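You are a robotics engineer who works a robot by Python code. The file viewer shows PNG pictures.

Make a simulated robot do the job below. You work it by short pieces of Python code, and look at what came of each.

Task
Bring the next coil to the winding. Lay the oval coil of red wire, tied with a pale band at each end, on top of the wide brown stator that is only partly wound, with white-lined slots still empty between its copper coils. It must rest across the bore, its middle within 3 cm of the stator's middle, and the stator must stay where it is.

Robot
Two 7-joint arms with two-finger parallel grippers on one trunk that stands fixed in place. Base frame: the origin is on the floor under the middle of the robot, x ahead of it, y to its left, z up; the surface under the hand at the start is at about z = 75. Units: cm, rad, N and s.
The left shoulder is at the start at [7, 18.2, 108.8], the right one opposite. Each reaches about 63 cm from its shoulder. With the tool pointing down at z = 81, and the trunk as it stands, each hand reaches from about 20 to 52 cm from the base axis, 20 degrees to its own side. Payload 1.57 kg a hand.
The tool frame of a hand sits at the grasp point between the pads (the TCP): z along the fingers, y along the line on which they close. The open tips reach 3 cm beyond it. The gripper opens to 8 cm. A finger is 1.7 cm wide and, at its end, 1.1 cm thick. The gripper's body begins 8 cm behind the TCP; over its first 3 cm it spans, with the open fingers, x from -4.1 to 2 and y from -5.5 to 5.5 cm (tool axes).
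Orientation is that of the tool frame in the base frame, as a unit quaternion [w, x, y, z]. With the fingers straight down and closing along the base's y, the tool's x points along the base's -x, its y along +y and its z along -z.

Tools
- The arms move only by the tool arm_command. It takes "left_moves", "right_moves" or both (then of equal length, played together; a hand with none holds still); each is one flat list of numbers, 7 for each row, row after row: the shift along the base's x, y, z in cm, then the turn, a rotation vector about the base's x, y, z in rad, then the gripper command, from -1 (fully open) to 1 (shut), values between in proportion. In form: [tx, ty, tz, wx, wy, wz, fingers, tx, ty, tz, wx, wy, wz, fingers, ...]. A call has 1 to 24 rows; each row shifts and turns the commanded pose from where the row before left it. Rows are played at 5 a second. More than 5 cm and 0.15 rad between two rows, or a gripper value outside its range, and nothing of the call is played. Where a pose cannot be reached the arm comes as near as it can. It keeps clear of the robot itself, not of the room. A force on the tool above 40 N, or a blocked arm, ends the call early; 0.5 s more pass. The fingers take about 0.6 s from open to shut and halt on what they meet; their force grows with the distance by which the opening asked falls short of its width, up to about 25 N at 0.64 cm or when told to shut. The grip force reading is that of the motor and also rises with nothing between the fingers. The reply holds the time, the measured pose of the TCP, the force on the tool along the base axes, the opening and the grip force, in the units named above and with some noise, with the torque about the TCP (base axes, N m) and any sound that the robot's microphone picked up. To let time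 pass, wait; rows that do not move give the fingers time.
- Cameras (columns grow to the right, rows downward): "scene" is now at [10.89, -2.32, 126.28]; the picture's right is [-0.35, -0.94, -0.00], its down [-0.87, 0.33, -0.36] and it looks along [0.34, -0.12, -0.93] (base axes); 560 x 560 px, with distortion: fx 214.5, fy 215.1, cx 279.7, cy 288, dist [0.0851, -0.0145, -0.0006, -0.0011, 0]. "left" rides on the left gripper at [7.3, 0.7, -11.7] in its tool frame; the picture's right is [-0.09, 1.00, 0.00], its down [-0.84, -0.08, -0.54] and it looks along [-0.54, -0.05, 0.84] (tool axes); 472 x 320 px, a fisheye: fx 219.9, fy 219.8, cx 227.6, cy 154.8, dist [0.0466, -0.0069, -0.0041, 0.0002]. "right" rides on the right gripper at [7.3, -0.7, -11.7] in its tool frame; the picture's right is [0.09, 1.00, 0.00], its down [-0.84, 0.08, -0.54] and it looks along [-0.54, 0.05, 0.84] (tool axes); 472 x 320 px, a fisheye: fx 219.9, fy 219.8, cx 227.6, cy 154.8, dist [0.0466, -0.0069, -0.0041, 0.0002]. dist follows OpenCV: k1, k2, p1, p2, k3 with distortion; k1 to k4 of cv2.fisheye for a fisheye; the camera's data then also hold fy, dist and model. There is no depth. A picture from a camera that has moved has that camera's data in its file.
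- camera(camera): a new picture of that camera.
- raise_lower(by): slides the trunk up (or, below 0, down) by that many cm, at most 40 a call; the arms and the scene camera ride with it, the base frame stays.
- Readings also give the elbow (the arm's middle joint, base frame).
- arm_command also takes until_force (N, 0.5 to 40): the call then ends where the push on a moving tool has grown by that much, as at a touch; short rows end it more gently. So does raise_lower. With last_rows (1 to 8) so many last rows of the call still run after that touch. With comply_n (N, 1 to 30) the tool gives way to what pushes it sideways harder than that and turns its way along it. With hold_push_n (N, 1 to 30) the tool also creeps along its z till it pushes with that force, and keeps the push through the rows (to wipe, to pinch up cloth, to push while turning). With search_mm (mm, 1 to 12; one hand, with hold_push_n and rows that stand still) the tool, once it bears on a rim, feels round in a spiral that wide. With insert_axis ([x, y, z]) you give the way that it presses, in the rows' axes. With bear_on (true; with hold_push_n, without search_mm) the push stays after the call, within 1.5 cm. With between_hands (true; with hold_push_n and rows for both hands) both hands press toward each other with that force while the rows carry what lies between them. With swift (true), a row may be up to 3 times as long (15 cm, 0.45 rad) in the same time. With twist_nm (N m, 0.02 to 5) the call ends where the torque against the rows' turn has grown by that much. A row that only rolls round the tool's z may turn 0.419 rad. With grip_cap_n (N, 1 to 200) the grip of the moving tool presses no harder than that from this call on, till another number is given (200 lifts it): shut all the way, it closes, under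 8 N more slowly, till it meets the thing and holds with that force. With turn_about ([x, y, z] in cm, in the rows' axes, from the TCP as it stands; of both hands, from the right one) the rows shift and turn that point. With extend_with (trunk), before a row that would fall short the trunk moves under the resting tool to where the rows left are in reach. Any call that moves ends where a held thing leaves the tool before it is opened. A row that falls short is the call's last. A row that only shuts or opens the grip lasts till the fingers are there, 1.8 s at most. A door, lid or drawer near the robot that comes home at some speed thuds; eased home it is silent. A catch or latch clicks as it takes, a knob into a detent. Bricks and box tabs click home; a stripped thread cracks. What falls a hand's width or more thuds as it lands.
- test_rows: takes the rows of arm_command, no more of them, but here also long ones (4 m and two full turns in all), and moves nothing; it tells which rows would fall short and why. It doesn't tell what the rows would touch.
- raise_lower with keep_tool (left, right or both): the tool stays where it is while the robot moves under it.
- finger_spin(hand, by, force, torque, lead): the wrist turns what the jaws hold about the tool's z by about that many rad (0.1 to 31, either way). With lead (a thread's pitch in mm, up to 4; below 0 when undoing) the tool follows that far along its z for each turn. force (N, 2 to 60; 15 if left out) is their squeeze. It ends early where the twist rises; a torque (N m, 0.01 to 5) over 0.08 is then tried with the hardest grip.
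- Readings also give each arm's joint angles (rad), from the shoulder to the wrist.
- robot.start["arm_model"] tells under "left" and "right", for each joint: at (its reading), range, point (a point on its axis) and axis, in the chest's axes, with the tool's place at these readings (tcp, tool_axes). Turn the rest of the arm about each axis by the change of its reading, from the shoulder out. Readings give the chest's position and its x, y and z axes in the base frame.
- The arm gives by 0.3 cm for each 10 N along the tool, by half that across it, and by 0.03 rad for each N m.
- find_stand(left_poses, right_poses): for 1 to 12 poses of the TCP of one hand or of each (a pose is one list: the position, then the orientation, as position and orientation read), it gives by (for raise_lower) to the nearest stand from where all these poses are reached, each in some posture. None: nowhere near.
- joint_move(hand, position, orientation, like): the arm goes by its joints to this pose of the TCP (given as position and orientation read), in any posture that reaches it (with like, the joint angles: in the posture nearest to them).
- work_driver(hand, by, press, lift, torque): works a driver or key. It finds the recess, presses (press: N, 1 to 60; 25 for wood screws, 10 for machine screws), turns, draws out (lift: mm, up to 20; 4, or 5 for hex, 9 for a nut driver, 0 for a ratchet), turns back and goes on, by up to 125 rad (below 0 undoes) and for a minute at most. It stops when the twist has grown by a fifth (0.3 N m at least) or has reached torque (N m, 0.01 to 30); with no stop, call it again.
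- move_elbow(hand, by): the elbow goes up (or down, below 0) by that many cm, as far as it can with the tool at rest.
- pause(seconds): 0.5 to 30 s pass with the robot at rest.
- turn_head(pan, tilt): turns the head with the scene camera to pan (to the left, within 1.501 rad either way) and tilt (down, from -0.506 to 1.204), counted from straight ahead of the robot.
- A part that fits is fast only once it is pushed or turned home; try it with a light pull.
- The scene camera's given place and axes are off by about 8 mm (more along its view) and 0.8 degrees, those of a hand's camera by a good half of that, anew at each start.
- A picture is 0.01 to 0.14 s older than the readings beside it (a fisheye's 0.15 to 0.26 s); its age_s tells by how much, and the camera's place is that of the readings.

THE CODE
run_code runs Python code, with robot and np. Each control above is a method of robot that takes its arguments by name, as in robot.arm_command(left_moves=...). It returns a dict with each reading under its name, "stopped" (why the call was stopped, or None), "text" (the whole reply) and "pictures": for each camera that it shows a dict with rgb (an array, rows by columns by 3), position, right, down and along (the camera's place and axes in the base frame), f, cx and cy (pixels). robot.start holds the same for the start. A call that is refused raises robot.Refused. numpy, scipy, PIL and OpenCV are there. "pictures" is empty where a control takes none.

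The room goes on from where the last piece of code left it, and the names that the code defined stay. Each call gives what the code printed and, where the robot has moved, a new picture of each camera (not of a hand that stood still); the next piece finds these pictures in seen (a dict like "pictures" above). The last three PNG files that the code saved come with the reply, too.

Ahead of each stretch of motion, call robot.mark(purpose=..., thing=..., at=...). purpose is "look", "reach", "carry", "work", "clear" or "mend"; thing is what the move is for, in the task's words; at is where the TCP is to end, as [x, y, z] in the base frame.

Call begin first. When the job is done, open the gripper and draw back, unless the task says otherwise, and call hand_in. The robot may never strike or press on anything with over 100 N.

Request:
begin()

```text
The code runs in /workdir/runs/start0.
time: 0.0
left_position: [32.83, -2.64, 102.02]
left_orientation: [-0.001, -0.001, 1.0, 0.001]
left_contact_force: [-0.4, -0.6, -0.2]
left_ft_torque: [-0.01, -0.04, 0.01]
left_opening: 7.99
left_finger_force: 0.0
left_joint angles: [1.866, -0.017, -1.267, 1.319, 1.798, -1.922, 1.424]
left_elbow: [27.94, 15.65, 115.99]
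right_position: [30.33, -34.11, 95.58]
right_orientation: [0.001, 0.0, 1.0, 0.0]
right_contact_force: [-0.3, -0.4, 0.4]
right_ft_torque: [0.02, 0.01, 0.05]
right_opening: 7.99
right_finger_force: 0.0
right_joint angles: [-0.166, 1.902, 0.269, 1.843, 1.908, -1.569, 0.346]
right_elbow: [10.53, -38.74, 115.97]
trunk travel left (down, up): [-72.5, 21.5]
chest position: [0.19, -0.21, 108.79]
chest axes: [[1.0, 0.0, -0.0023], [0.0, 1.0, 0.0019], [0.0023, -0.0019, 1.0]]
head pan, tilt: [-0.356, 1.201]
at 0 s; pictures: scene, right, left
```

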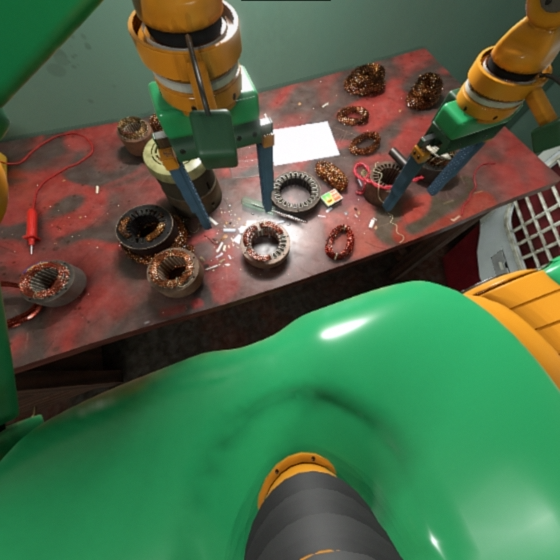

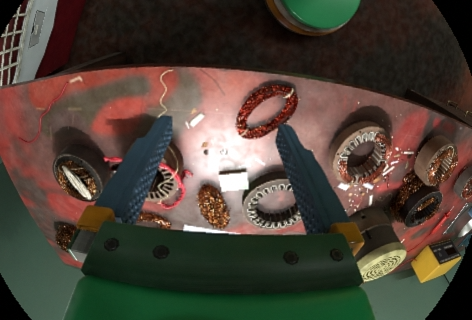

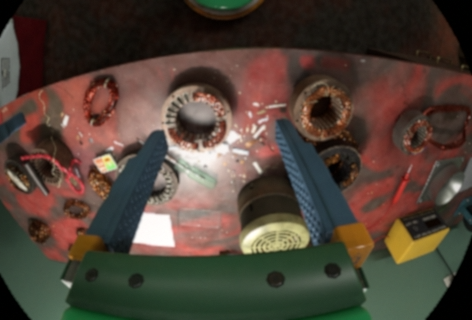

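```python
import cv2
from PIL import Image
print(robot.start.keys())
P=robot.start['pictures']
for k,v in P.items():
    print(k,{a:(b if a!='rgb' else b.shape) for a,b in v.items()})
def crop(p,box,s,name):
    im=Image.fromarray(p['rgb']).crop(box)
    im=im.resize((im.width*s,im.height*s),Image.BICUBIC); im.save(name)
crop(P['scene'],(210,140,410,300),5,'a.png')
crop(P['right'],(200,50,420,240),5,'b.png')
crop(P['left'],(50,50,270,220),5,'c.png')
```

```text
dict_keys(['stopped', 'text', 'time', 'left_position', 'left_orientation', 'left_contact_force', 'left_ft_torque', 'left_opening', 'left_finger_force', 'left_joint angles', 'left_elbow', 'right_position', 'right_orientation', 'right_contact_force', 'right_ft_torque', 'right_opening', 'right_finger_force', 'right_joint angles', 'right_elbow', 'trunk travel left (down, up)', 'chest position', 'chest axes', 'head pan, tilt', 'pictures', 'arm_model'])
scene {'position': array([ 10.89,  -2.32, 126.28]), 'right': array([-0.3487, -0.9372, -0.001 ]), 'down': array([-0.8744,  0.3257, -0.3598]), 'along': array([ 0.3375, -0.1246, -0.933 ]), 'f': 214.5, 'cx': 279.7, 'cy': 288.0, 'fy': 215.1, 'dist': array([ 0.0851, -0.0145, -0.0006, -0.0011,  0.    ]), 'model': 'radial', 'age_s': 0.026, 'rgb': (560, 560, 3)}
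right {'position': array([ 22.93, -34.76, 107.29]), 'right': array([-0.0916,  0.9958,  0.0019]), 'down': array([0.8381, 0.076 , 0.5402]), 'along': array([ 0.5378,  0.0511, -0.8415]), 'f': 219.9, 'cx': 227.6, 'cy': 154.8, 'fy': 219.8, 'dist': array([ 0.0466, -0.0069, -0.0041,  0.0002]), 'model': 'fisheye', 'age_s': 0.166, 'rgb': (320, 472, 3)}
left {'position': array([ 25.53,  -2.14, 113.76]), 'right': array([9.060e-02, 9.959e-01, 2.000e-04]), 'down': array([ 0.8374, -0.0763,  0.5412]), 'along': array([ 0.539 , -0.0489, -0.8409]), 'f': 219.9, 'cx': 227.6, 'cy': 154.8, 'fy': 219.8, 'dist': array([ 0.0466, -0.0069, -0.0041,  0.0002]), 'model': 'fisheye', 'age_s': 0.231, 'rgb': (320, 472, 3)}
at 0 s; pictures: a.png, b.png, c.png
```

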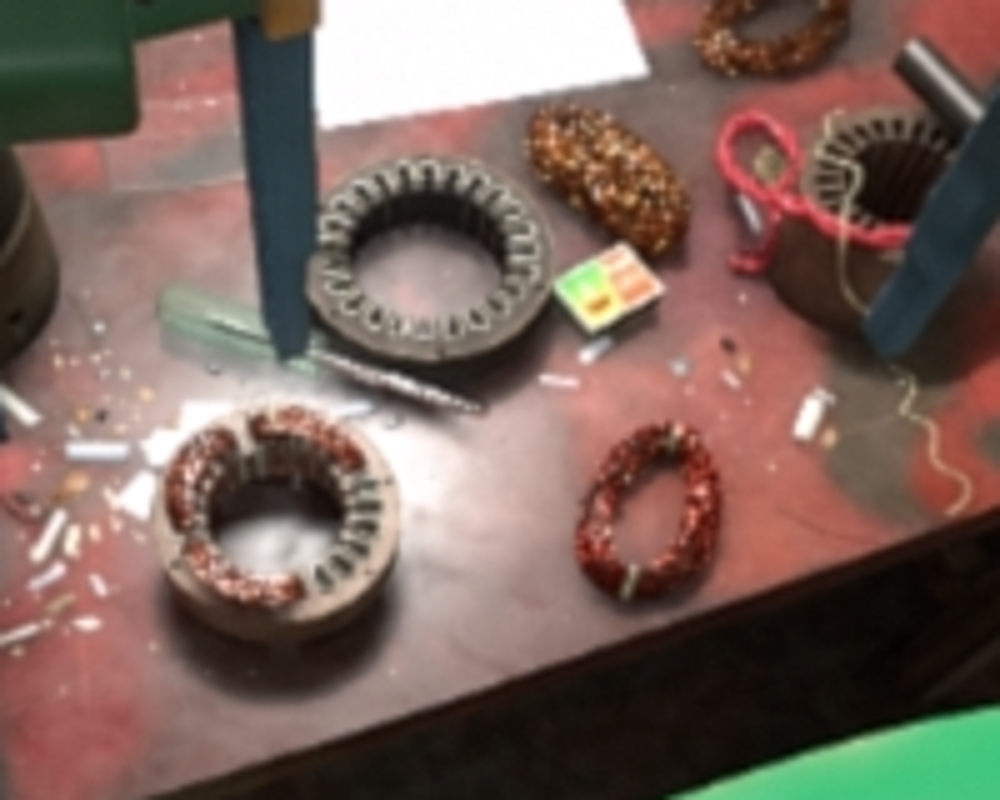

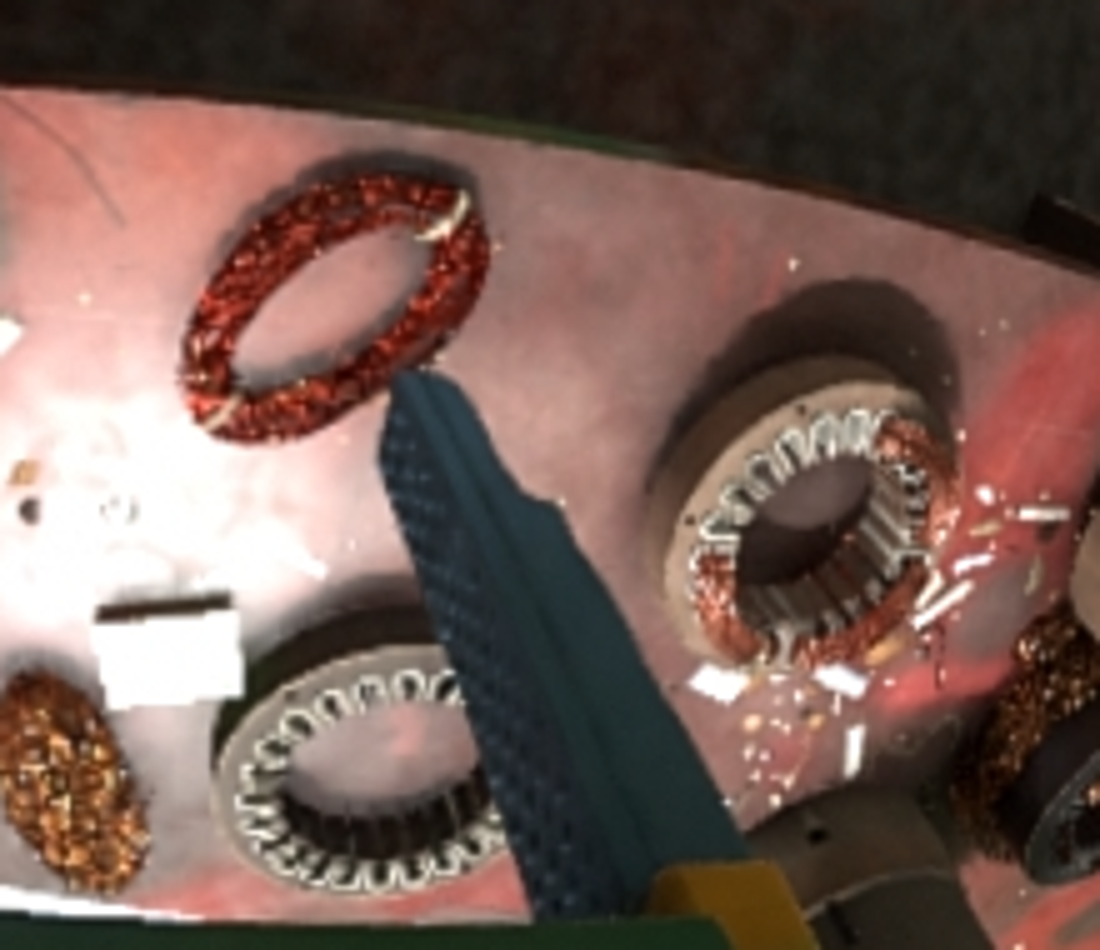

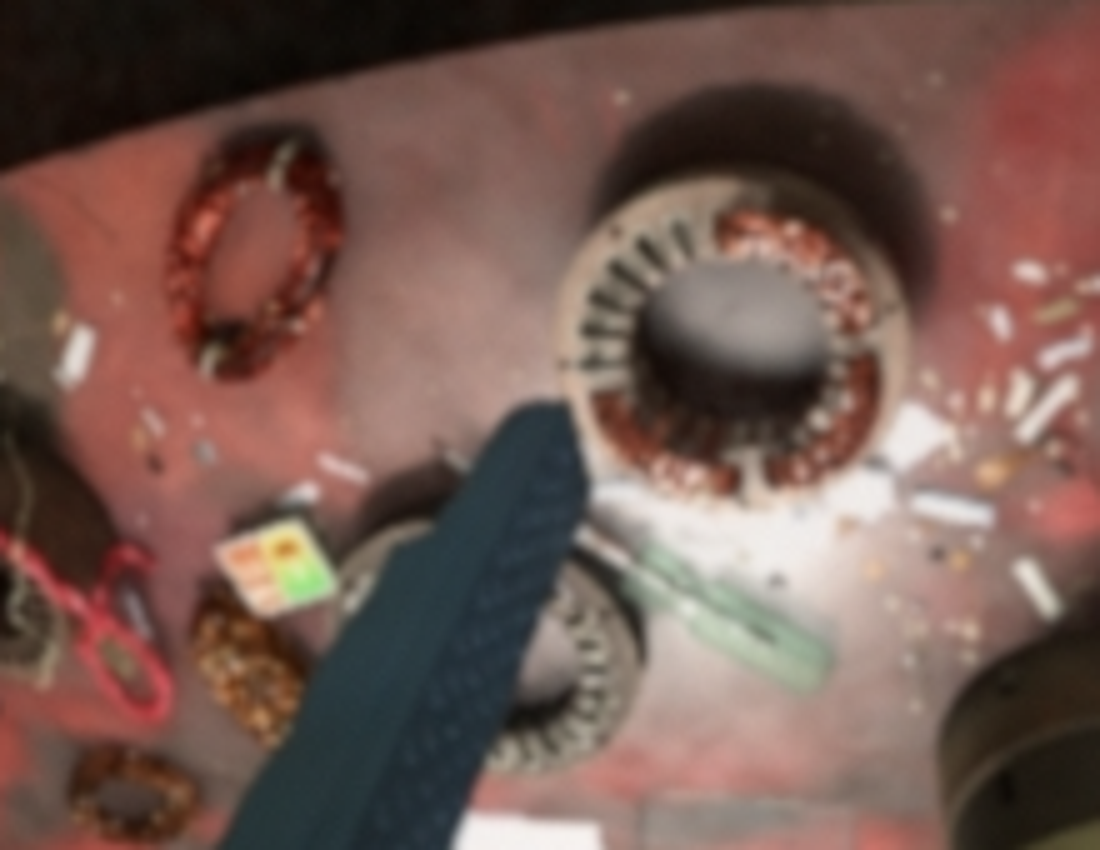

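```python
def ray(p,u,v):
    K=np.array([[p['f'],0,p['cx']],[0,p['fy'],p['cy']],[0,0,1.]])
    pt=np.array([[[u,v]]],float)
    if p['model']=='fisheye': n=cv2.fisheye.undistortPoints(pt,K,np.array(p['dist']))[0,0]
    else: n=cv2.undistortPoints(pt,K,np.array(p['dist']))[0,0]
    d=n[0]*p['right']+n[1]*p['down']+p['along']
    return np.array(p['position']),d/np.linalg.norm(d)
def proj(p,X):
    X=np.atleast_2d(X)-p['position']
    c=np.stack([X@p['right'],X@p['down'],X@p['along']],1)
    K=np.array([[p['f'],0,p['cx']],[0,p['fy'],p['cy']],[0,0,1.]])
    if p['model']=='fisheye': return cv2.fisheye.projectPoints(c[None],np.zeros(3),np.zeros(3),K,np.array(p['dist']))[0][0]
    return cv2.projectPoints(c,np.zeros(3),np.zeros(3),K,np.array(p['dist']))[0][:,0]
def onz(p,u,v,z):
    o,d=ray(p,u,v); return o+d*(z-o[2])/d[2]
def tri(obs):
    A=np.zeros((3,3));b=np.zeros(3);R=[]
    for p,u,v in obs:
        o,d=ray(p,u,v);M=np.eye(3)-np.outer(d,d);A+=M;b+=M@o;R.append((o,M))
    X=np.linalg.solve(A,b)
    return X.round(2),[round(np.linalg.norm(M@(X-o)),2) for o,M in R]
S,R,L=P['scene'],P['right'],P['left']
s=lambda x,y:(S,210+x/5-.4,140+y/5-.4)
r=lambda x,y:(R,200+x/5-.4,50+y/5-.4)
l=lambda x,y:(L,50+x/5-.4,50+y/5-.4)
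print('band near',tri([s(632,580),r(452,215),l(283,163)]))
print('band far',tri([s(676,437),r(222,412),l(213,357)]))
print('stator notch1',tri([s(386,483),r(692,520),l(566,363)]))
print('stator notch2',tri([s(177,566),l(882,308)]))
print('gap',tri([s(243,432),r(778,645),l(750,470)]))
print('small bit',tri([s(728,344),r(30,510),l(155,463)]))
print('nut',tri([s(681,366),r(118,508),l(204,451)]))
print('crumb',tri([s(771,467),r(85,298),l(117,297)]))
print('crumb2',tri([s(336,665) ,r(793,264),l(622,97)]))
def ortho(p,z,x0,x1,y0,y1,res=20):
    xs=np.arange(x1,x0,-1/res);ys=np.arange(y1,y0,-1/res)
    X,Y=np.meshgrid(xs,ys,indexing='ij')
    uv=proj(p,np.stack([X.ravel(),Y.ravel(),np.full(X.size,z)],1)).reshape(*X.shape,2).astype(np.float32)
    im=cv2.remap(p['rgb'],uv[...,0],uv[...,1],cv2.INTER_CUBIC)
    im=im.copy()
    for x in range(int(np.ceil(x0)),int(x1)+1):
        if x%5==0:
            cv2.line(im,(0,int((x1-x)*res)),(im.shape[1],int((x1-x)*res)),(0,255,255),1);cv2.putText(im,str(x),(2,int((x1-x)*res)-2),0,.5,(255,255,0),1)
    for y in range(int(np.ceil(y0)),int(y1)+1):
        if y%5==0:
            cv2.line(im,(int((y1-y)*res),0),(int((y1-y)*res),im.shape[0]),(0,255,255),1);cv2.putText(im,str(y),(int((y1-y)*res)+2,12),0,.5,(255,255,0),1)
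    return im
for n,p in (('a',S),('b',R),('c',L)):
    Image.fromarray(ortho(p,76.5,22,52,-40,5)).save(n+'.png')
```

```text
band near (array([ 31.27, -25.03,  77.49]), [np.float64(0.61), np.float64(0.53), np.float64(0.39)])
band far (array([ 38.25, -30.86,  77.51]), [np.float64(0.63), np.float64(0.54), np.float64(0.32)])
stator notch1 (array([ 39.74, -14.98,  79.39]), [np.float64(0.7), np.float64(0.72), np.float64(0.19)])
stator notch2 (array([37.74, -3.58, 82.46]), [np.float64(0.09), np.float64(0.09)])
gap (array([44.72, -9.1 , 79.55]), [np.float64(0.96), np.float64(0.84), np.float64(0.19)])
small bit (array([ 42.94, -36.62,  76.83]), [np.float64(0.76), np.float64(0.71), np.float64(0.23)])
nut (array([ 42.7 , -33.72,  76.67]), [np.float64(0.71), np.float64(0.71), np.float64(0.22)])
crumb (array([ 35.18, -35.27,  76.74]), [np.float64(0.55), np.float64(0.5), np.float64(0.27)])
crumb2 (array([ 32.01, -11.17,  75.42]), [np.float64(1.97), np.float64(1.17), np.float64(0.99)])
at 0 s; pictures: a.png, b.png, c.png
```

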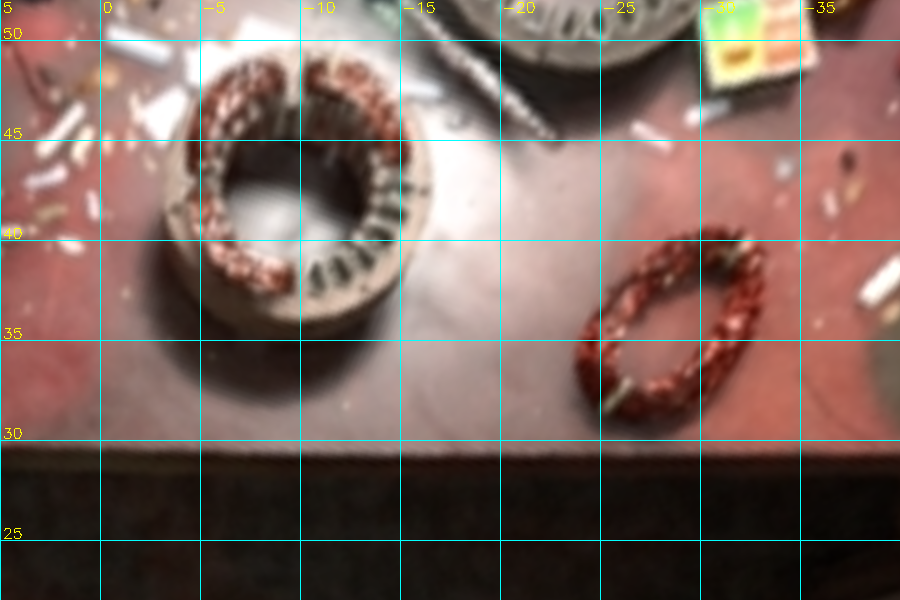

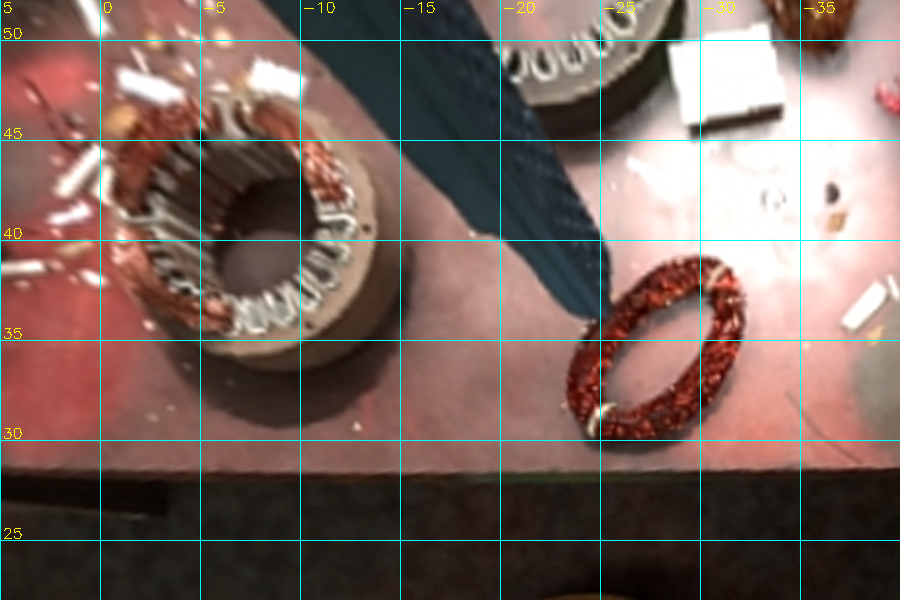

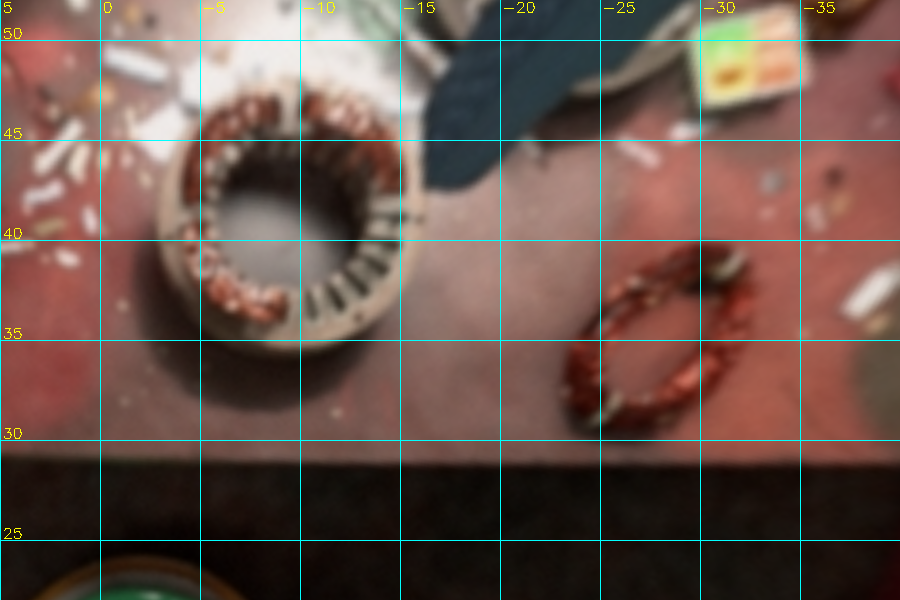

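```python
crop(P['scene'],(0,100,240,340),4,'a.png')
for n,p in (('b',L),):
    Image.fromarray(ortho(p,81,25,70,-25,45,14)).save(n+'.png')
t=robot.test_rows(right_moves=[4.4,6.2,-8.6,0,0,-0.70,-1, 0,0,-8.7,0,0,0,-1, 0,0,11,0,0,0,1, 5.3,18.9,0,0,0,0,1, 0,0,-4.5,0,0,0,1, 0,0,10,0,0,0,-1],
                  left_moves=[-1,20,0,0,0,0,-1]+[0,0,0,0,0,0,-1]*5)
print(t['text'])
print(robot.start['arm_model']['right'])
```

```text
right hand would fall short: row 4, 5, 6 (row 4: joint 1, 2 at its end (1 is at the shoulder); short by 5.5 cm and 0.0 rad; another posture of the arm reaches the last pose; with extend_with the robot looks for a place from which the rows are in reach)
{'at': [-0.16563, 1.90223, 0.26896, 1.84289, 1.90782, -1.5687, 0.34523], 'range': [[-1.15192, 2.96706], [-0.40143, 2.56563], [-2.56563, 2.56563], [0.03491, 2.51327], [-2.86234, 2.86234], [-2.00713, 2.00713], [-3.00197, 3.00197]], 'point': [[6.75, -12.77, 0.02], [6.75, -18.0, 0.03], [7.1, -24.19, 2.15], [10.13, -38.44, 7.29], [16.91, -38.25, 8.04], [29.82, -33.62, 8.05], [29.84, -33.64, 2.55]], 'axis': [[0.0, -1.0, 0.0019], [-0.9867, 0.0003, 0.1626], [0.0529, -0.9449, 0.3229], [-0.1139, 0.3156, 0.942], [0.9414, 0.3374, 0.0008], [0.3374, -0.9413, 0.0051], [0.0044, -0.0038, -1.0]], 'slides': [False, False, False, False, False, False, False], 'tcp': [29.91, -33.7, -12.95], 'tool_axes': [[-1.0, 0.001, -0.0044], [0.001, 1.0, -0.0038], [0.0044, -0.0038, -1.0]]}
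at 0 s; pictures: scene, a.png, b.png
```

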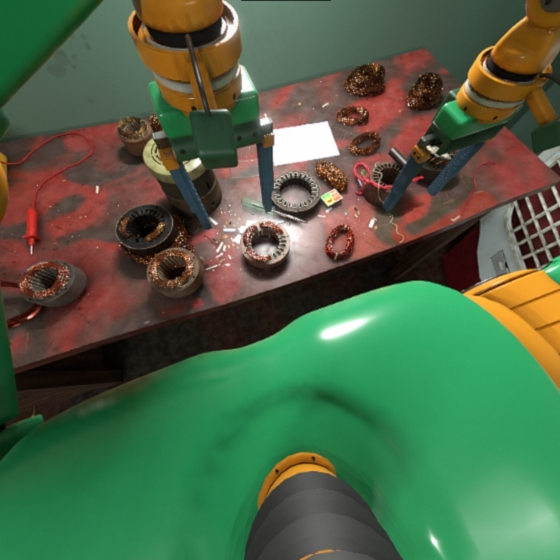

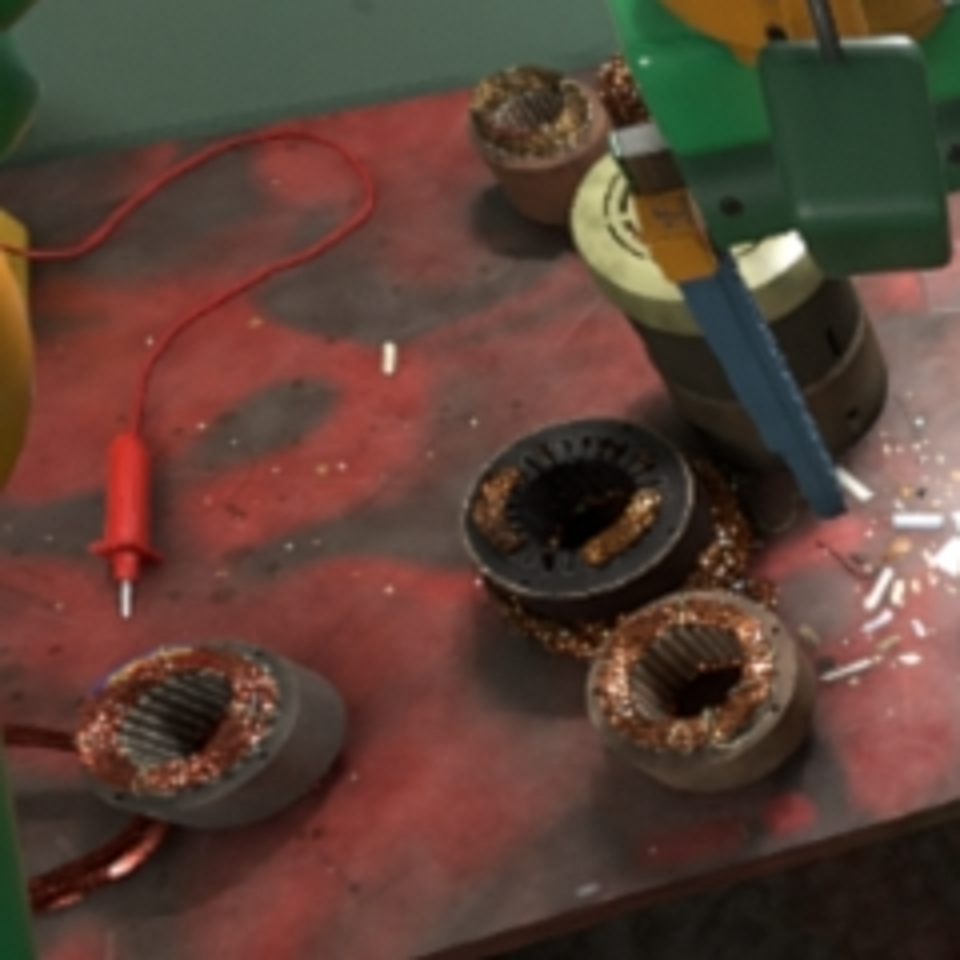

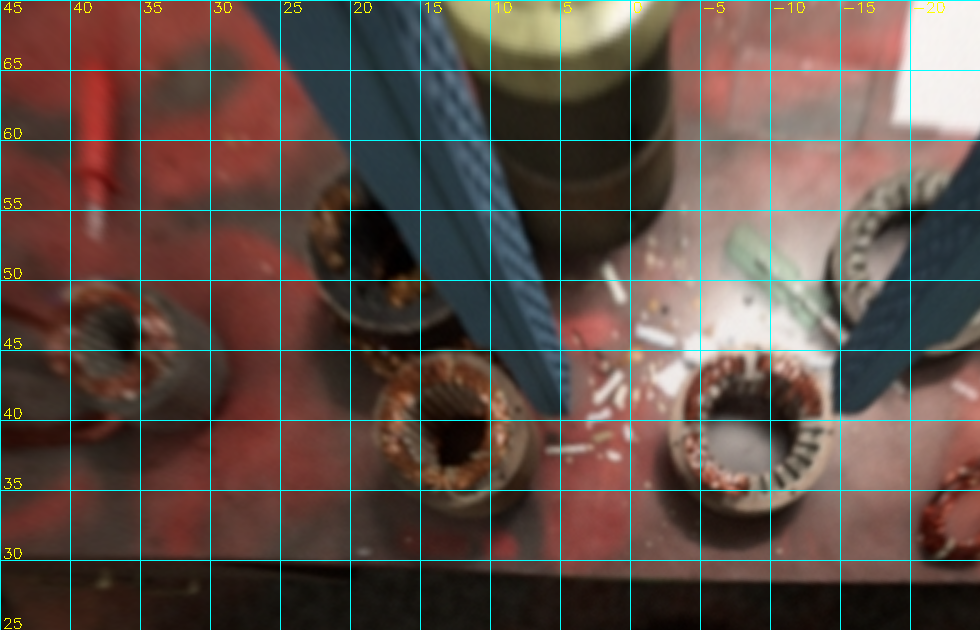

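```python
from scipy.spatial.transform import Rotation as Rot
from scipy.optimize import least_squares
AM=robot.start['arm_model']['right']
C0=np.array(robot.start['chest position']);CA=np.array(robot.start['chest axes']).T
def fk(q,AM=AM,dz=0):
    Rm=np.eye(3);t=np.zeros(3);pts=[]
    for i in range(7):
        a=np.array(AM['axis'][i]);a/=np.linalg.norm(a);p=np.array(AM['point'][i])
        pts.append(Rm@p+t)
        Ri=Rot.from_rotvec(a*(q[i]-AM['at'][i])).as_matrix()
        t=Rm@(p-Ri@p)+t;Rm=Rm@Ri
    tcp=Rm@np.array(AM['tcp'])+t
    T=Rm@np.array(AM['tool_axes']).T
    o=C0+[0,0,dz]
    return CA@tcp+o,CA@T,[CA@p+o for p in pts]
def Rdown(yaw): return Rot.from_rotvec([0,0,yaw]).as_matrix()@np.diag([-1.,1,-1])
rng=np.array(AM['range'])
def ik(pos,Rm,q0,ez=None,dz=0):
    def f(q):
        p,T,pts=fk(q,dz=dz)
        e=[*(p-pos),*(20*Rot.from_matrix(T@Rm.T).as_rotvec())]
        if ez is not None: e.append(.3*(pts[3][2]-ez))
        return np.array(e+list(0.01*(q-q0)))
    r=least_squares(f,np.clip(q0,rng[:,0]+1e-3,rng[:,1]-1e-3),bounds=(rng[:,0],rng[:,1]))
    return r.x,np.linalg.norm(r.fun[:6]),fk(r.x,dz=dz)[2][3]
q0=np.array(AM['at'])
print(fk(q0)[0],fk(q0)[2][3],fk(q0)[2][5])
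np.set_printoptions(precision=2,suppress=True,linewidth=150)
for name,pos in (('pre',[34.7,-27.9,87]),('grasp',[34.7,-27.9,78.3]),('over',[40,-9,89]),('place',[40,-9,85]),('out',[40,-9,95])):
    for ez in (98,102,106,110,114,118):
        for st in (np.array([0.8,1,1,1.5,1,-1.5,0]),q0):
            q,e,el=ik(np.array(pos),Rdown(-.7),st,ez)
            if e<.2: print(name,ez,q,round(e,2),el)
```

```text
[ 30.070215 -33.885395  95.707177] [ 10.336767 -38.663851 115.983665] [ 30.028515 -33.845295 116.707536]
pre 102 [ 0.85  1.04 -0.65  1.81  1.29 -1.9   1.26] 0.0 [ 17.27 -36.36 102.  ]
pre 106 [ 1.21  1.17 -1.16  1.81  1.46 -1.68  1.31] 0.0 [ 16.97 -37.54 106.  ]
pre 110 [ 1.75  1.19 -1.83  1.81  1.61 -1.47  1.32] 0.0 [ 17.04 -37.66 110.  ]
pre 110 [-1.15  1.99  1.01  1.82  1.69 -1.36  1.31] 0.1 [ 17.08 -37.42 111.97]
pre 114 [ 2.17  1.08 -2.39  1.81  1.78 -1.25  1.29] 0.0 [ 17.47 -36.75 114.  ]
pre 114 [-0.97  2.06  0.75  1.82  1.78 -1.25  1.29] 0.0 [ 17.47 -36.75 114.  ]
pre 118 [ 2.28  1.   -2.57  1.81  1.86 -1.15  1.26] 0.15 [ 17.91 -35.89 115.77]
pre 118 [-0.75  2.26  0.36  1.82  2.   -1.01  1.2 ] 0.0 [ 18.35 -34.54 118.  ]
grasp 98 [ 0.56  0.94 -0.6   1.71  1.06 -1.69  1.16] 0.0 [ 15.81 -35.16  98.  ]
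grasp 102 [ 0.87  1.09 -1.08  1.71  1.25 -1.47  1.26] 0.0 [ 16.63 -36.71 102.  ]
grasp 106 [ 1.35  1.13 -1.71  1.71  1.42 -1.25  1.31] 0.0 [ 17.88 -37.04 106.  ]
grasp 110 [ 1.79  1.03 -2.31  1.71  1.61 -1.01  1.33] 0.0 [ 19.56 -36.13 110.  ]
grasp 110 [-1.15  2.24  0.5   1.73  1.77 -0.81  1.3 ] 0.17 [ 20.86 -34.7  112.81]
grasp 114 [ 1.94  0.93 -2.57  1.72  1.74 -0.87  1.31] 0.09 [ 20.68 -35.   112.14]
grasp 114 [-1.1   2.33  0.37  1.72  1.89 -0.72  1.26] 0.0 [ 21.87 -33.43 114.  ]
grasp 118 [-1.02  2.57  0.09  1.72  2.27 -0.49  1.04] 0.14 [ 23.82 -29.93 116.49]
over 102 [ 1.2   0.3  -0.94  1.46  1.12 -2.01  1.64] 0.04 [ 27.38 -22.95 102.32]
over 106 [ 1.41  0.4  -1.26  1.46  1.39 -1.79  1.72] 0.0 [ 27.74 -24.65 106.  ]
over 110 [ 1.63  0.42 -1.61  1.46  1.63 -1.56  1.73] 0.0 [ 27.73 -25.15 110.  ]
over 114 [ 1.86  0.38 -1.96  1.46  1.88 -1.34  1.69] 0.0 [ 27.36 -24.35 114.  ]
over 118 [ 2.08  0.24 -2.33  1.46  2.21 -1.1   1.56] 0.0 [ 26.52 -21.87 118.  ]
place 98 [ 1.01  0.24 -0.82  1.45  0.89 -2.01  1.54] 0.07 [ 26.07 -21.9   98.65]
place 102 [ 1.2   0.36 -1.13  1.45  1.18 -1.81  1.66] 0.0 [ 26.99 -24.04 102.  ]
place 106 [ 1.43  0.42 -1.48  1.45  1.44 -1.59  1.72] 0.0 [ 27.61 -25.06 106.  ]
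place 110 [ 1.66  0.4  -1.83  1.45  1.68 -1.36  1.73] 0.0 [ 27.86 -24.75 110.  ]
place 114 [ 1.88  0.3  -2.18  1.45  1.96 -1.12  1.66] 0.0 [ 27.71 -23.01 114.  ]
place 118 [ 2.08  0.1  -2.57  1.45  2.4  -0.87  1.46] 0.03 [ 26.95 -19.22 117.74]
out 106 [ 1.47  0.33 -1.07  1.41  1.38 -2.01  1.71] 0.18 [ 28.22 -23.48 107.62]
out 110 [ 1.6   0.38 -1.27  1.4   1.54 -1.88  1.72] 0.0 [ 28.02 -24.22 110.  ]
out 114 [ 1.83  0.4  -1.64  1.4   1.8  -1.65  1.7 ] 0.0 [ 27.26 -24.65 114.  ]
out 118 [ 2.06  0.34 -2.01  1.4   2.08 -1.42  1.61] 0.0 [ 26.1  -23.64 118.  ]
at 0 s; pictures: none, as the robot has not moved
```

```python
for ez in (102,104,106):
    q1,e,el=ik(np.array([34.7,-27.9,87]),Rdown(-.7),np.array([0.8,1,-1,1.5,1,-1.5,1]),ez)
    print(ez,q1)
    for a in np.linspace(0,1,9):
        p,T,pts=fk(q0+(q1-q0)*a); print('  ',p,T[:,2],pts[3])
def quat(Rm):
    x,y,z,w=Rot.from_matrix(Rm).as_quat(); return [w,x,y,z]
print(quat(Rdown(-.7)))
Image.fromarray(ortho(R,76.3,27,43,-36,-20,50)).save('a.png')
```

```text
102 [ 0.85  1.04 -0.65  1.81  1.29 -1.9   1.26]
   [ 30.07 -33.89  95.71] [ 0. -0. -1.] [ 10.34 -38.66 115.98]
   [ 29.31 -35.3   94.38] [ 0.    0.02 -1.  ] [  9.36 -39.43 113.86]
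   [ 28.86 -35.9   92.76] [ 0.    0.04 -1.  ] [  8.94 -39.89 111.57]
   [ 28.83 -35.75  91.05] [-0.01  0.06 -1.  ] [  9.12 -40.05 109.26]
   [ 29.26 -34.94  89.45] [-0.02  0.08 -1.  ] [  9.88 -39.9  107.06]
   [ 30.13 -33.62  88.12] [-0.02  0.08 -1.  ] [ 11.17 -39.44 105.13]
   [ 31.38 -31.92  87.22] [-0.03  0.07 -1.  ] [ 12.9  -38.69 103.58]
   [ 32.94 -29.97  86.82] [-0.02  0.05 -1.  ] [ 14.98 -37.66 102.52]
   [ 34.7 -27.9  87. ] [ 0.  0. -1.] [ 17.27 -36.36 102.  ]
104 [ 1.    1.12 -0.88  1.81  1.38 -1.79  1.29]
   [ 30.07 -33.89  95.71] [ 0. -0. -1.] [ 10.34 -38.66 115.98]
   [ 29.3  -35.28  94.37] [ 0.01  0.02 -1.  ] [  9.27 -39.39 114.05]
   [ 28.86 -35.79  92.72] [ 0.    0.05 -1.  ] [  8.8  -39.85 111.94]
   [ 28.85 -35.53  90.99] [-0.    0.08 -1.  ] [  8.95 -40.05 109.81]
   [ 29.32 -34.61  89.38] [-0.01  0.1  -1.  ] [  9.7  -39.97 107.82]
   [ 30.21 -33.21  88.07] [-0.02  0.1  -0.99] [ 11.   -39.62 106.13]
   [ 31.47 -31.51  87.19] [-0.02  0.09 -1.  ] [ 12.75 -39.02 104.87]
   [ 32.99 -29.69  86.82] [-0.02  0.06 -1.  ] [ 14.82 -38.17 104.14]
   [ 34.7 -27.9  87. ] [ 0.  0. -1.] [ 17.07 -37.09 104.  ]
106 [ 1.21  1.17 -1.16  1.81  1.46 -1.68  1.31]
   [ 30.07 -33.89  95.71] [ 0. -0. -1.] [ 10.34 -38.66 115.98]
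   [ 29.26 -35.27  94.32] [ 0.01  0.03 -1.  ] [  9.14 -39.37 114.18]
   [ 28.82 -35.69  92.6 ] [ 0.01  0.06 -1.  ] [  8.59 -39.83 112.17]
   [ 28.87 -35.25  90.8 ] [ 0.   0.1 -1. ] [  8.74 -40.05 110.15]
   [ 29.4  -34.15  89.17] [-0.    0.12 -0.99] [  9.54 -40.   108.32]
   [ 30.35 -32.61  87.87] [-0.01  0.13 -0.99] [ 10.91 -39.72 106.86]
   [ 31.6  -30.89  87.05] [-0.02  0.12 -0.99] [ 12.72 -39.2  105.93]
   [ 33.08 -29.25  86.75] [-0.02  0.07 -1.  ] [ 14.8  -38.46 105.62]
   [ 34.7 -27.9  87. ] [ 0.  0. -1.] [ 16.97 -37.54 106.  ]
[np.float64(0.0), np.float64(0.34289780745545134), np.float64(0.9393727128473789), np.float64(0.0)]
at 0 s; pictures: a.png
```

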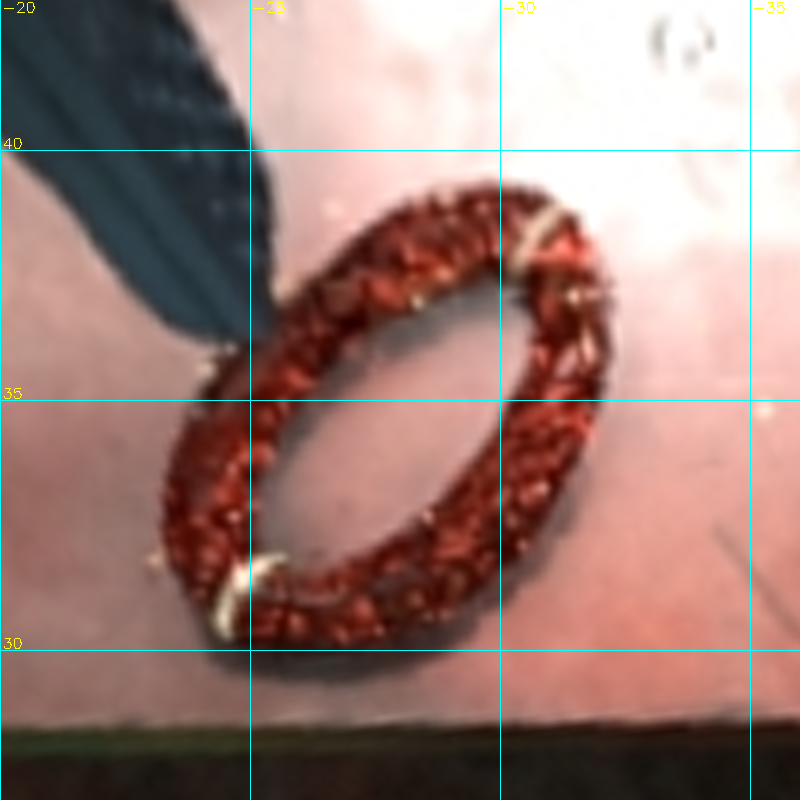

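```python
robot.mark(purpose="reach",thing="oval coil of red wire",at=[34.7,-27.9,86.5])
q1,e,el=ik(np.array([34.7,-27.9,86.5]),Rdown(-.7),np.array([0.8,1,-1,1.5,1,-1.5,1]),104)
r1=robot.joint_move(hand="right",position=[34.7,-27.9,86.5],orientation=[float(x) for x in quat(Rdown(-.7))],like=[float(x) for x in q1])
print(r1['text'])
```

```text
time: 2.9
left_position: [32.83, -2.66, 102.01]
left_orientation: [-0.002, -0.001, 1.0, 0.001]
left_contact_force: [-0.4, -0.2, 0.9]
left_ft_torque: [-0.02, -0.01, 0.03]
left_opening: 7.99
left_finger_force: 0.0
left_joint angles: [1.874, -0.024, -1.264, 1.304, 1.801, -1.93, 1.419]
left_elbow: [27.88, 15.66, 115.58]
right_position: [34.6, -27.86, 86.49]
right_orientation: [0.0, 0.344, 0.939, 0.0]
right_contact_force: [-0.2, -0.5, 1.2]
right_ft_torque: [-0.01, 0.07, 0.03]
right_opening: 7.99
right_finger_force: 0.1
right_joint angles: [0.998, 1.131, -0.881, 1.841, 1.384, -1.784, 1.309]
right_elbow: [16.9, -37.29, 103.96]
trunk travel left (down, up): [-72.5, 21.5]
chest position: [0.35, -0.08, 108.45]
chest axes: [[1.0, 0.0, -0.0026], [0.0, 1.0, 0.0017], [0.0026, -0.0017, 1.0]]
head pan, tilt: [-0.356, 1.201]
at 3 s; pictures: scene, right
```

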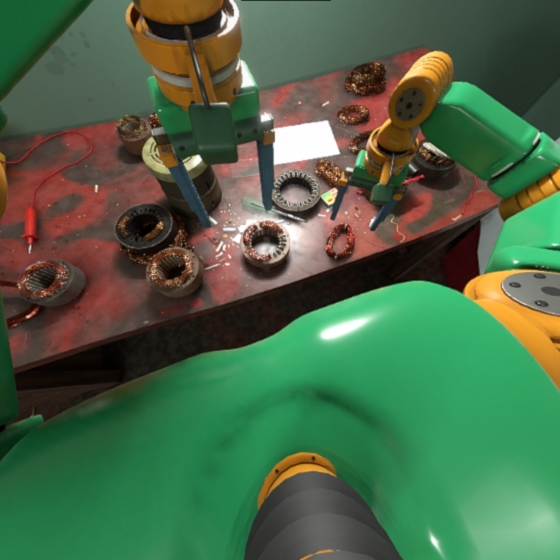

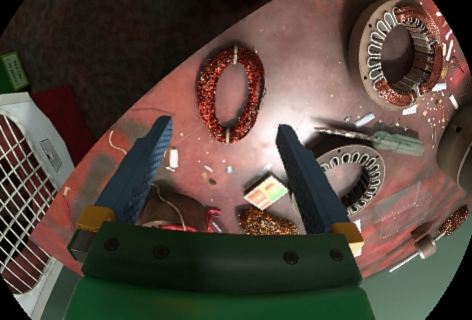

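```python
R2=robot.camera(camera="right")['pictures']['right']
S2=robot.camera(camera="scene")['pictures']['scene']
print({a:b for a,b in R2.items() if a!='rgb'})
crop(R2,(150,20,310,210),6,'a.png')
crop(R2,(320,0,472,150),7,'b.png')
Image.fromarray(ortho(R2,76.3,27,43,-36,-20,50)).save('c.png')
```

```text
{'position': array([ 28.64, -23.82,  98.22]), 'right': array([0.57, 0.82, 0.  ]), 'down': array([ 0.69, -0.48,  0.54]), 'along': array([ 0.44, -0.31, -0.84]), 'f': 219.9, 'cx': 227.6, 'cy': 154.8, 'fy': 219.8, 'dist': array([ 0.05, -0.01, -0.  ,  0.  ]), 'model': 'fisheye', 'age_s': 0.175}
at 3 s; pictures: a.png, b.png, c.png
```

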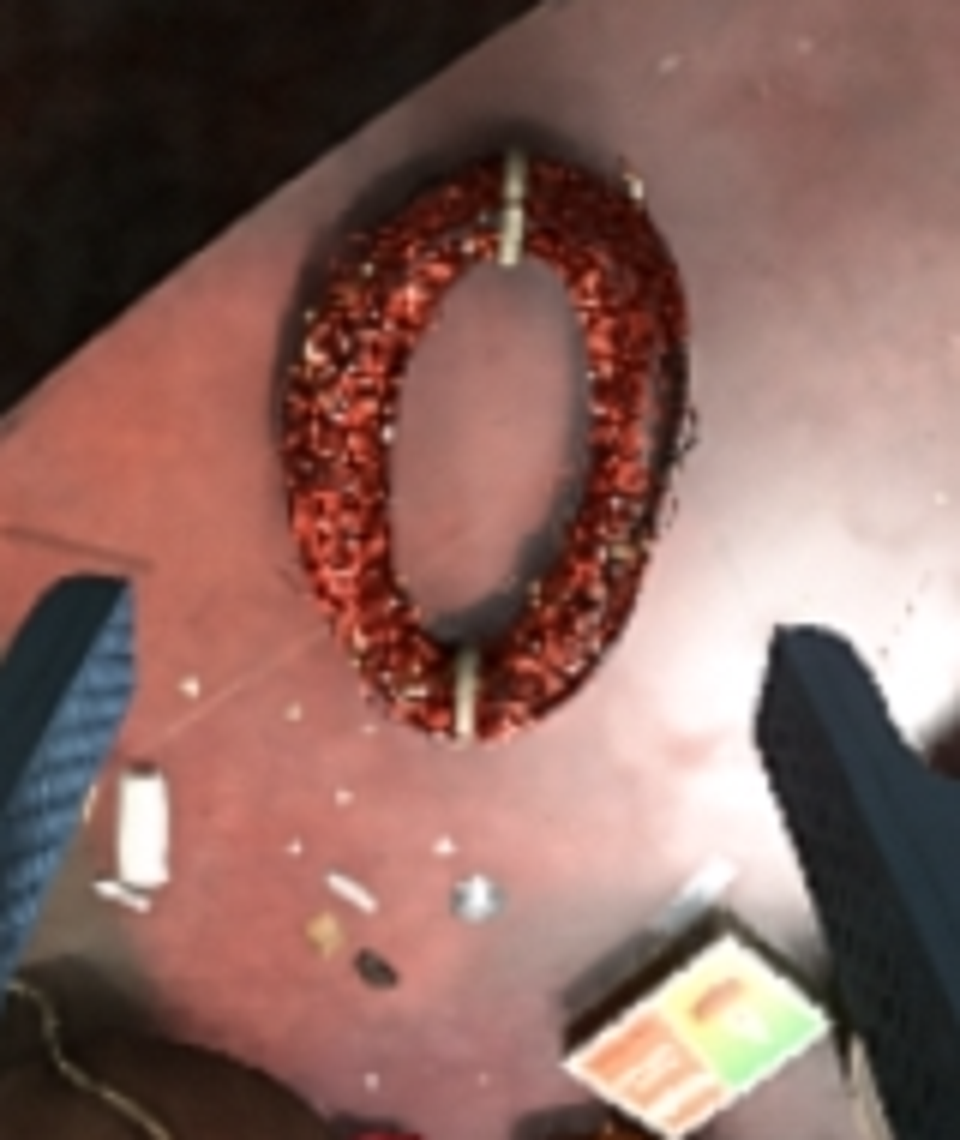

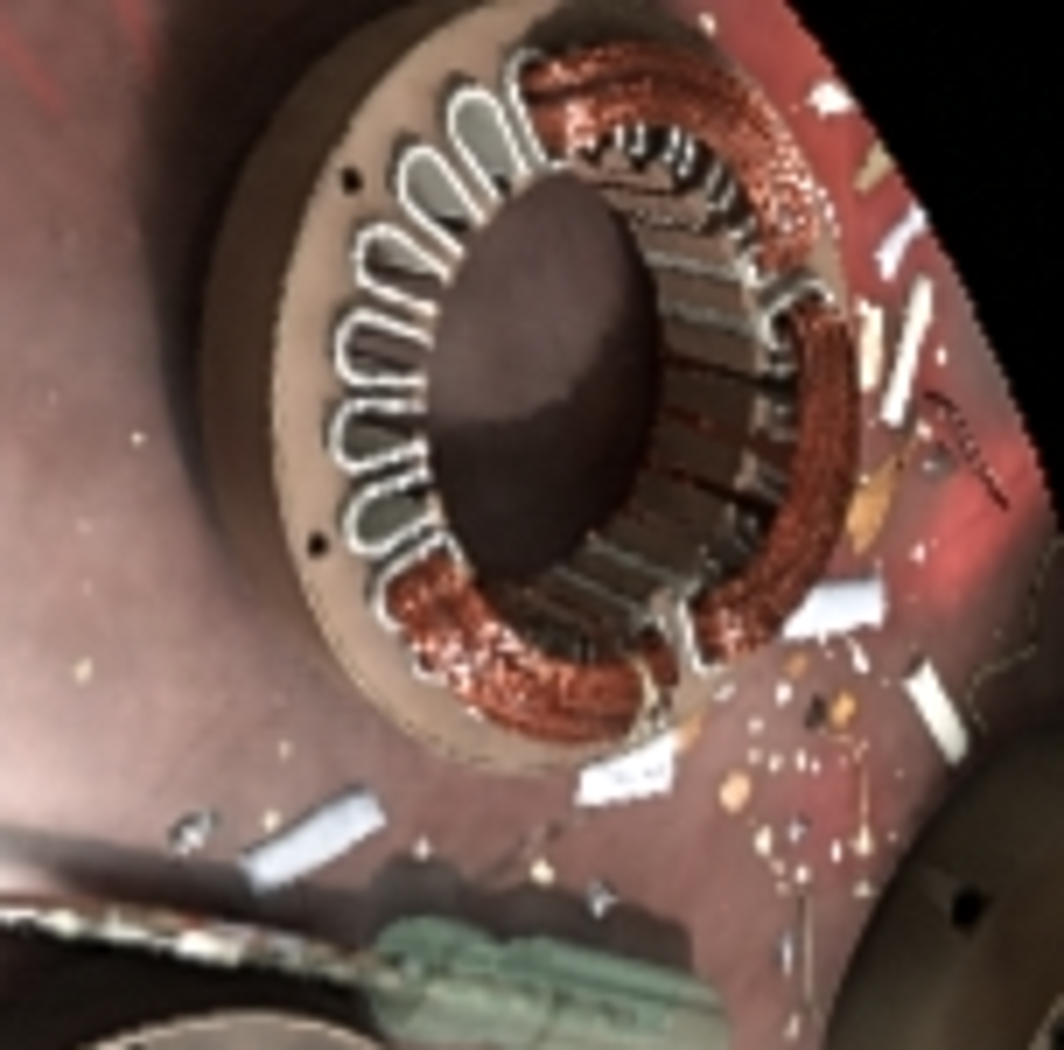

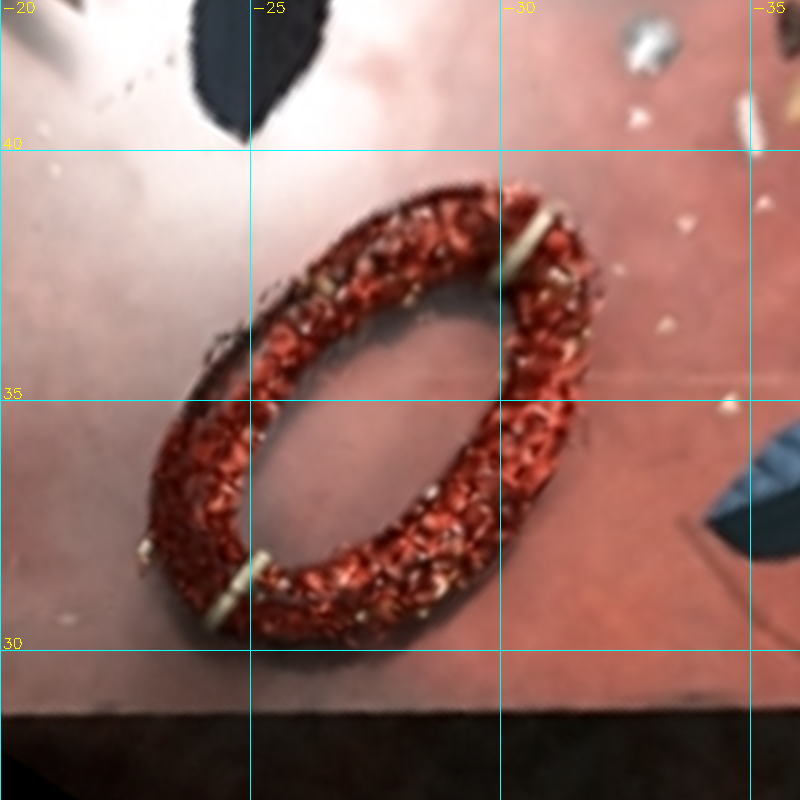

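```python
ra=lambda x,y:(R2,150+(x+.5)/6-.5,20+(y+.5)/6-.5)
rb=lambda x,y:(R2,320+(x+.5)/7-.5,(y+.5)/7-.5)
pts={'bandn':[s(632,580),r(452,215),l(283,163),ra(513,205)],
'bandf':[s(676,437),r(222,412),l(213,357),ra(465,695)],
'hole1':[s(386,483),r(692,520),l(566,363),rb(317,545)],
'hole2':[r(803,410),l(617,233),rb(350,180)],
'bit':[s(728,344),r(30,510),l(155,463),ra(376,968)],
'nut':[s(681,366),r(118,508),l(204,451),ra(477,897)],
'T_crumb':[s(771,467),r(85,298),l(117,297),ra(190,686)],
'T_crumb2':[r(793,264),l(622,97)],
'T_crumb3':[r(497,246),ra(634,186)],
'T_paper':[s(97,450),l(953,508),rb(832,610)],
'T_paper2':[s(17,405),l(1036,587),rb(937,710)],
'T_paper3':[s(560,380),l(343,466)],
'box':[s(591,335),l(292,518),ra(735,932)],
}
for k,o in pts.items():
    oo=[a for a in o if a[0] is R or a[0] is R2]
    print(k,tri(o),tri(oo) if len(oo)==2 else '')
def adj(p,e):
    B=np.stack([p['right'],p['down'],p['along']],1)
    B2=B@Rot.from_rotvec(e[3:]).as_matrix()
    q=dict(p);q['position']=p['position']+B@e[:3];q['right'],q['down'],q['along']=B2.T
    return q
def grp(p): return 0 if p is S or p is S2 else (2 if p is L else 1)
names=list(pts)
sig=np.array([[.5,.5,.8,.009,.009,.009],[.28,.28,.45,.005,.005,.005],[.28,.28,.45,.005,.005,.005]])
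# finger tip inner corner (camera side) in R2
Rt=Rdown(-.7);tcp=np.array(r1['right_position'])
def res(x):
    E=x[:18].reshape(3,6);zt=x[18];X=x[19:].reshape(-1,3);out=list((E/sig).ravel())
    for i,k in enumerate(names):
        for p,u,v in pts[k]:
            out+=list((proj(adj(p,E[grp(p)]),X[i])[0]-[u,v])/0.6)
        if k.startswith('T_'): out.append((X[i][2]-zt-(0.2 if 'paper' in k else .05))/.12)
    out.append((zt-75)/1.0)
    return np.array(out)
x0=np.concatenate([np.zeros(18),[75],np.concatenate([tri(pts[k])[0] for k in names])])
sol=least_squares(res,x0,loss='soft_l1')
E=sol.x[:18].reshape(3,6);print(E[:,:3],np.degrees(E[:,3:]),'table',sol.x[18],np.sqrt(np.mean(sol.fun**2)))
for k,X in zip(names,sol.x[19:].reshape(-1,3)):print(k,X)
for nm,p in (('raw',R2),('adj',adj(R2,E[1]))):
    for sy in (-4,4):
        print(nm,sy,[((proj(p,tcp+Rt@np.array([sx,sy,3]))[0]-[150,20]+.5)*6-.5) for sx in (.85,.5,0,-.85)])
```

```text
bandn (array([ 31.18, -24.89,  77.62]), [np.float64(0.67), np.float64(0.51), np.float64(0.37), np.float64(0.3)]) (array([ 31.14, -24.67,  76.13]), [np.float64(0.06), np.float64(0.06)])
bandf (array([ 38.06, -30.64,  77.53]), [np.float64(0.83), np.float64(0.43), np.float64(0.29), np.float64(0.68)]) (array([ 38.38, -30.62,  75.83]), [np.float64(0.09), np.float64(0.09)])
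hole1 (array([ 39.56, -14.97,  79.32]), [np.float64(0.87), np.float64(0.54), np.float64(0.29), np.float64(0.54)]) (array([ 39.3 , -14.76,  78.7 ]), [np.float64(0.01), np.float64(0.01)])
hole2 (array([ 35.06, -12.14,  78.75]), [np.float64(0.24), np.float64(0.47), np.float64(0.23)]) (array([ 34.71, -12.35,  79.02]), [np.float64(0.02), np.float64(0.02)])
bit (array([ 42.85, -36.45,  76.62]), [np.float64(1.01), np.float64(0.53), np.float64(0.19), np.float64(0.81)]) (array([ 43.38, -36.67,  74.76]), [np.float64(0.02), np.float64(0.02)])
nut (array([ 42.56, -33.52,  76.56]), [np.float64(0.95), np.float64(0.55), np.float64(0.24), np.float64(0.76)]) (array([ 43.05, -33.61,  74.72]), [np.float64(0.01), np.float64(0.01)])
T_crumb (array([ 35.1 , -35.05,  76.68]), [np.float64(0.74), np.float64(0.45), np.float64(0.16), np.float64(0.63)]) (array([ 35.33, -35.28,  74.9 ]), [np.float64(0.02), np.float64(0.02)])
T_crumb2 (array([ 31.26, -12.03,  75.4 ]), [np.float64(0.28), np.float64(0.28)]) 
T_crumb3 (array([ 32.06, -22.85,  75.58]), [np.float64(0.06), np.float64(0.06)]) (array([ 32.06, -22.85,  75.58]), [np.float64(0.06), np.float64(0.06)])
T_paper (array([48.98, -1.78, 76.09]), [np.float64(0.9), np.float64(0.08), np.float64(0.95)]) 
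T_paper2 (array([53.27,  1.55, 76.04]), [np.float64(0.95), np.float64(0.07), np.float64(1.01)]) 
T_paper3 (array([ 44.52, -27.04,  76.89]), [np.float64(0.44), np.float64(0.44)]) 
box (array([ 45.17, -28.81,  78.6 ]), [np.float64(0.64), np.float64(0.23), np.float64(0.81)]) 
[[-0.36  0.63  0.56]
 [ 0.08  0.23 -0.52]
 [ 0.12 -0.37  0.03]] [[-0.65 -0.05 -0.2 ]
 [ 0.07 -0.2   0.27]
 [ 0.24  0.52 -0.06]] table 75.26206592087998 0.5193155277828978
bandn [ 31.14 -24.59  76.43]
bandf [ 38.33 -30.63  76.19]
hole1 [ 39.61 -14.42  78.67]
hole2 [ 35.08 -11.68  78.62]
bit [ 43.3  -36.72  75.21]
nut [ 42.99 -33.65  75.19]
T_crumb [ 35.25 -35.27  75.28]
T_crumb2 [ 31.14 -11.55  75.3 ]
T_crumb3 [ 32.18 -22.7   75.35]
T_paper [48.84 -1.13 75.47]
T_paper2 [53.12  2.21 75.47]
T_paper3 [ 44.38 -26.73  75.46]
box [ 45.63 -28.87  77.21]
raw -4 [array([153.87, 569.44]), array([154.41, 595.67]), array([155.28, 632.33]), array([157.01, 692.42])]
raw 4 [array([801.28, 623.03]), array([795.61, 648.13]), array([787.57, 683.21]), array([774.13, 740.76])]
adj -4 [array([161.2 , 562.07]), array([161.78, 587.52]), array([162.71, 623.12]), array([164.51, 681.57])]
adj 4 [array([788.48, 610.73]), array([783.28, 635.2 ]), array([775.9 , 669.45]), array([763.55, 725.71])]
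at 3 s; pictures: none, as the robot has not moved
```

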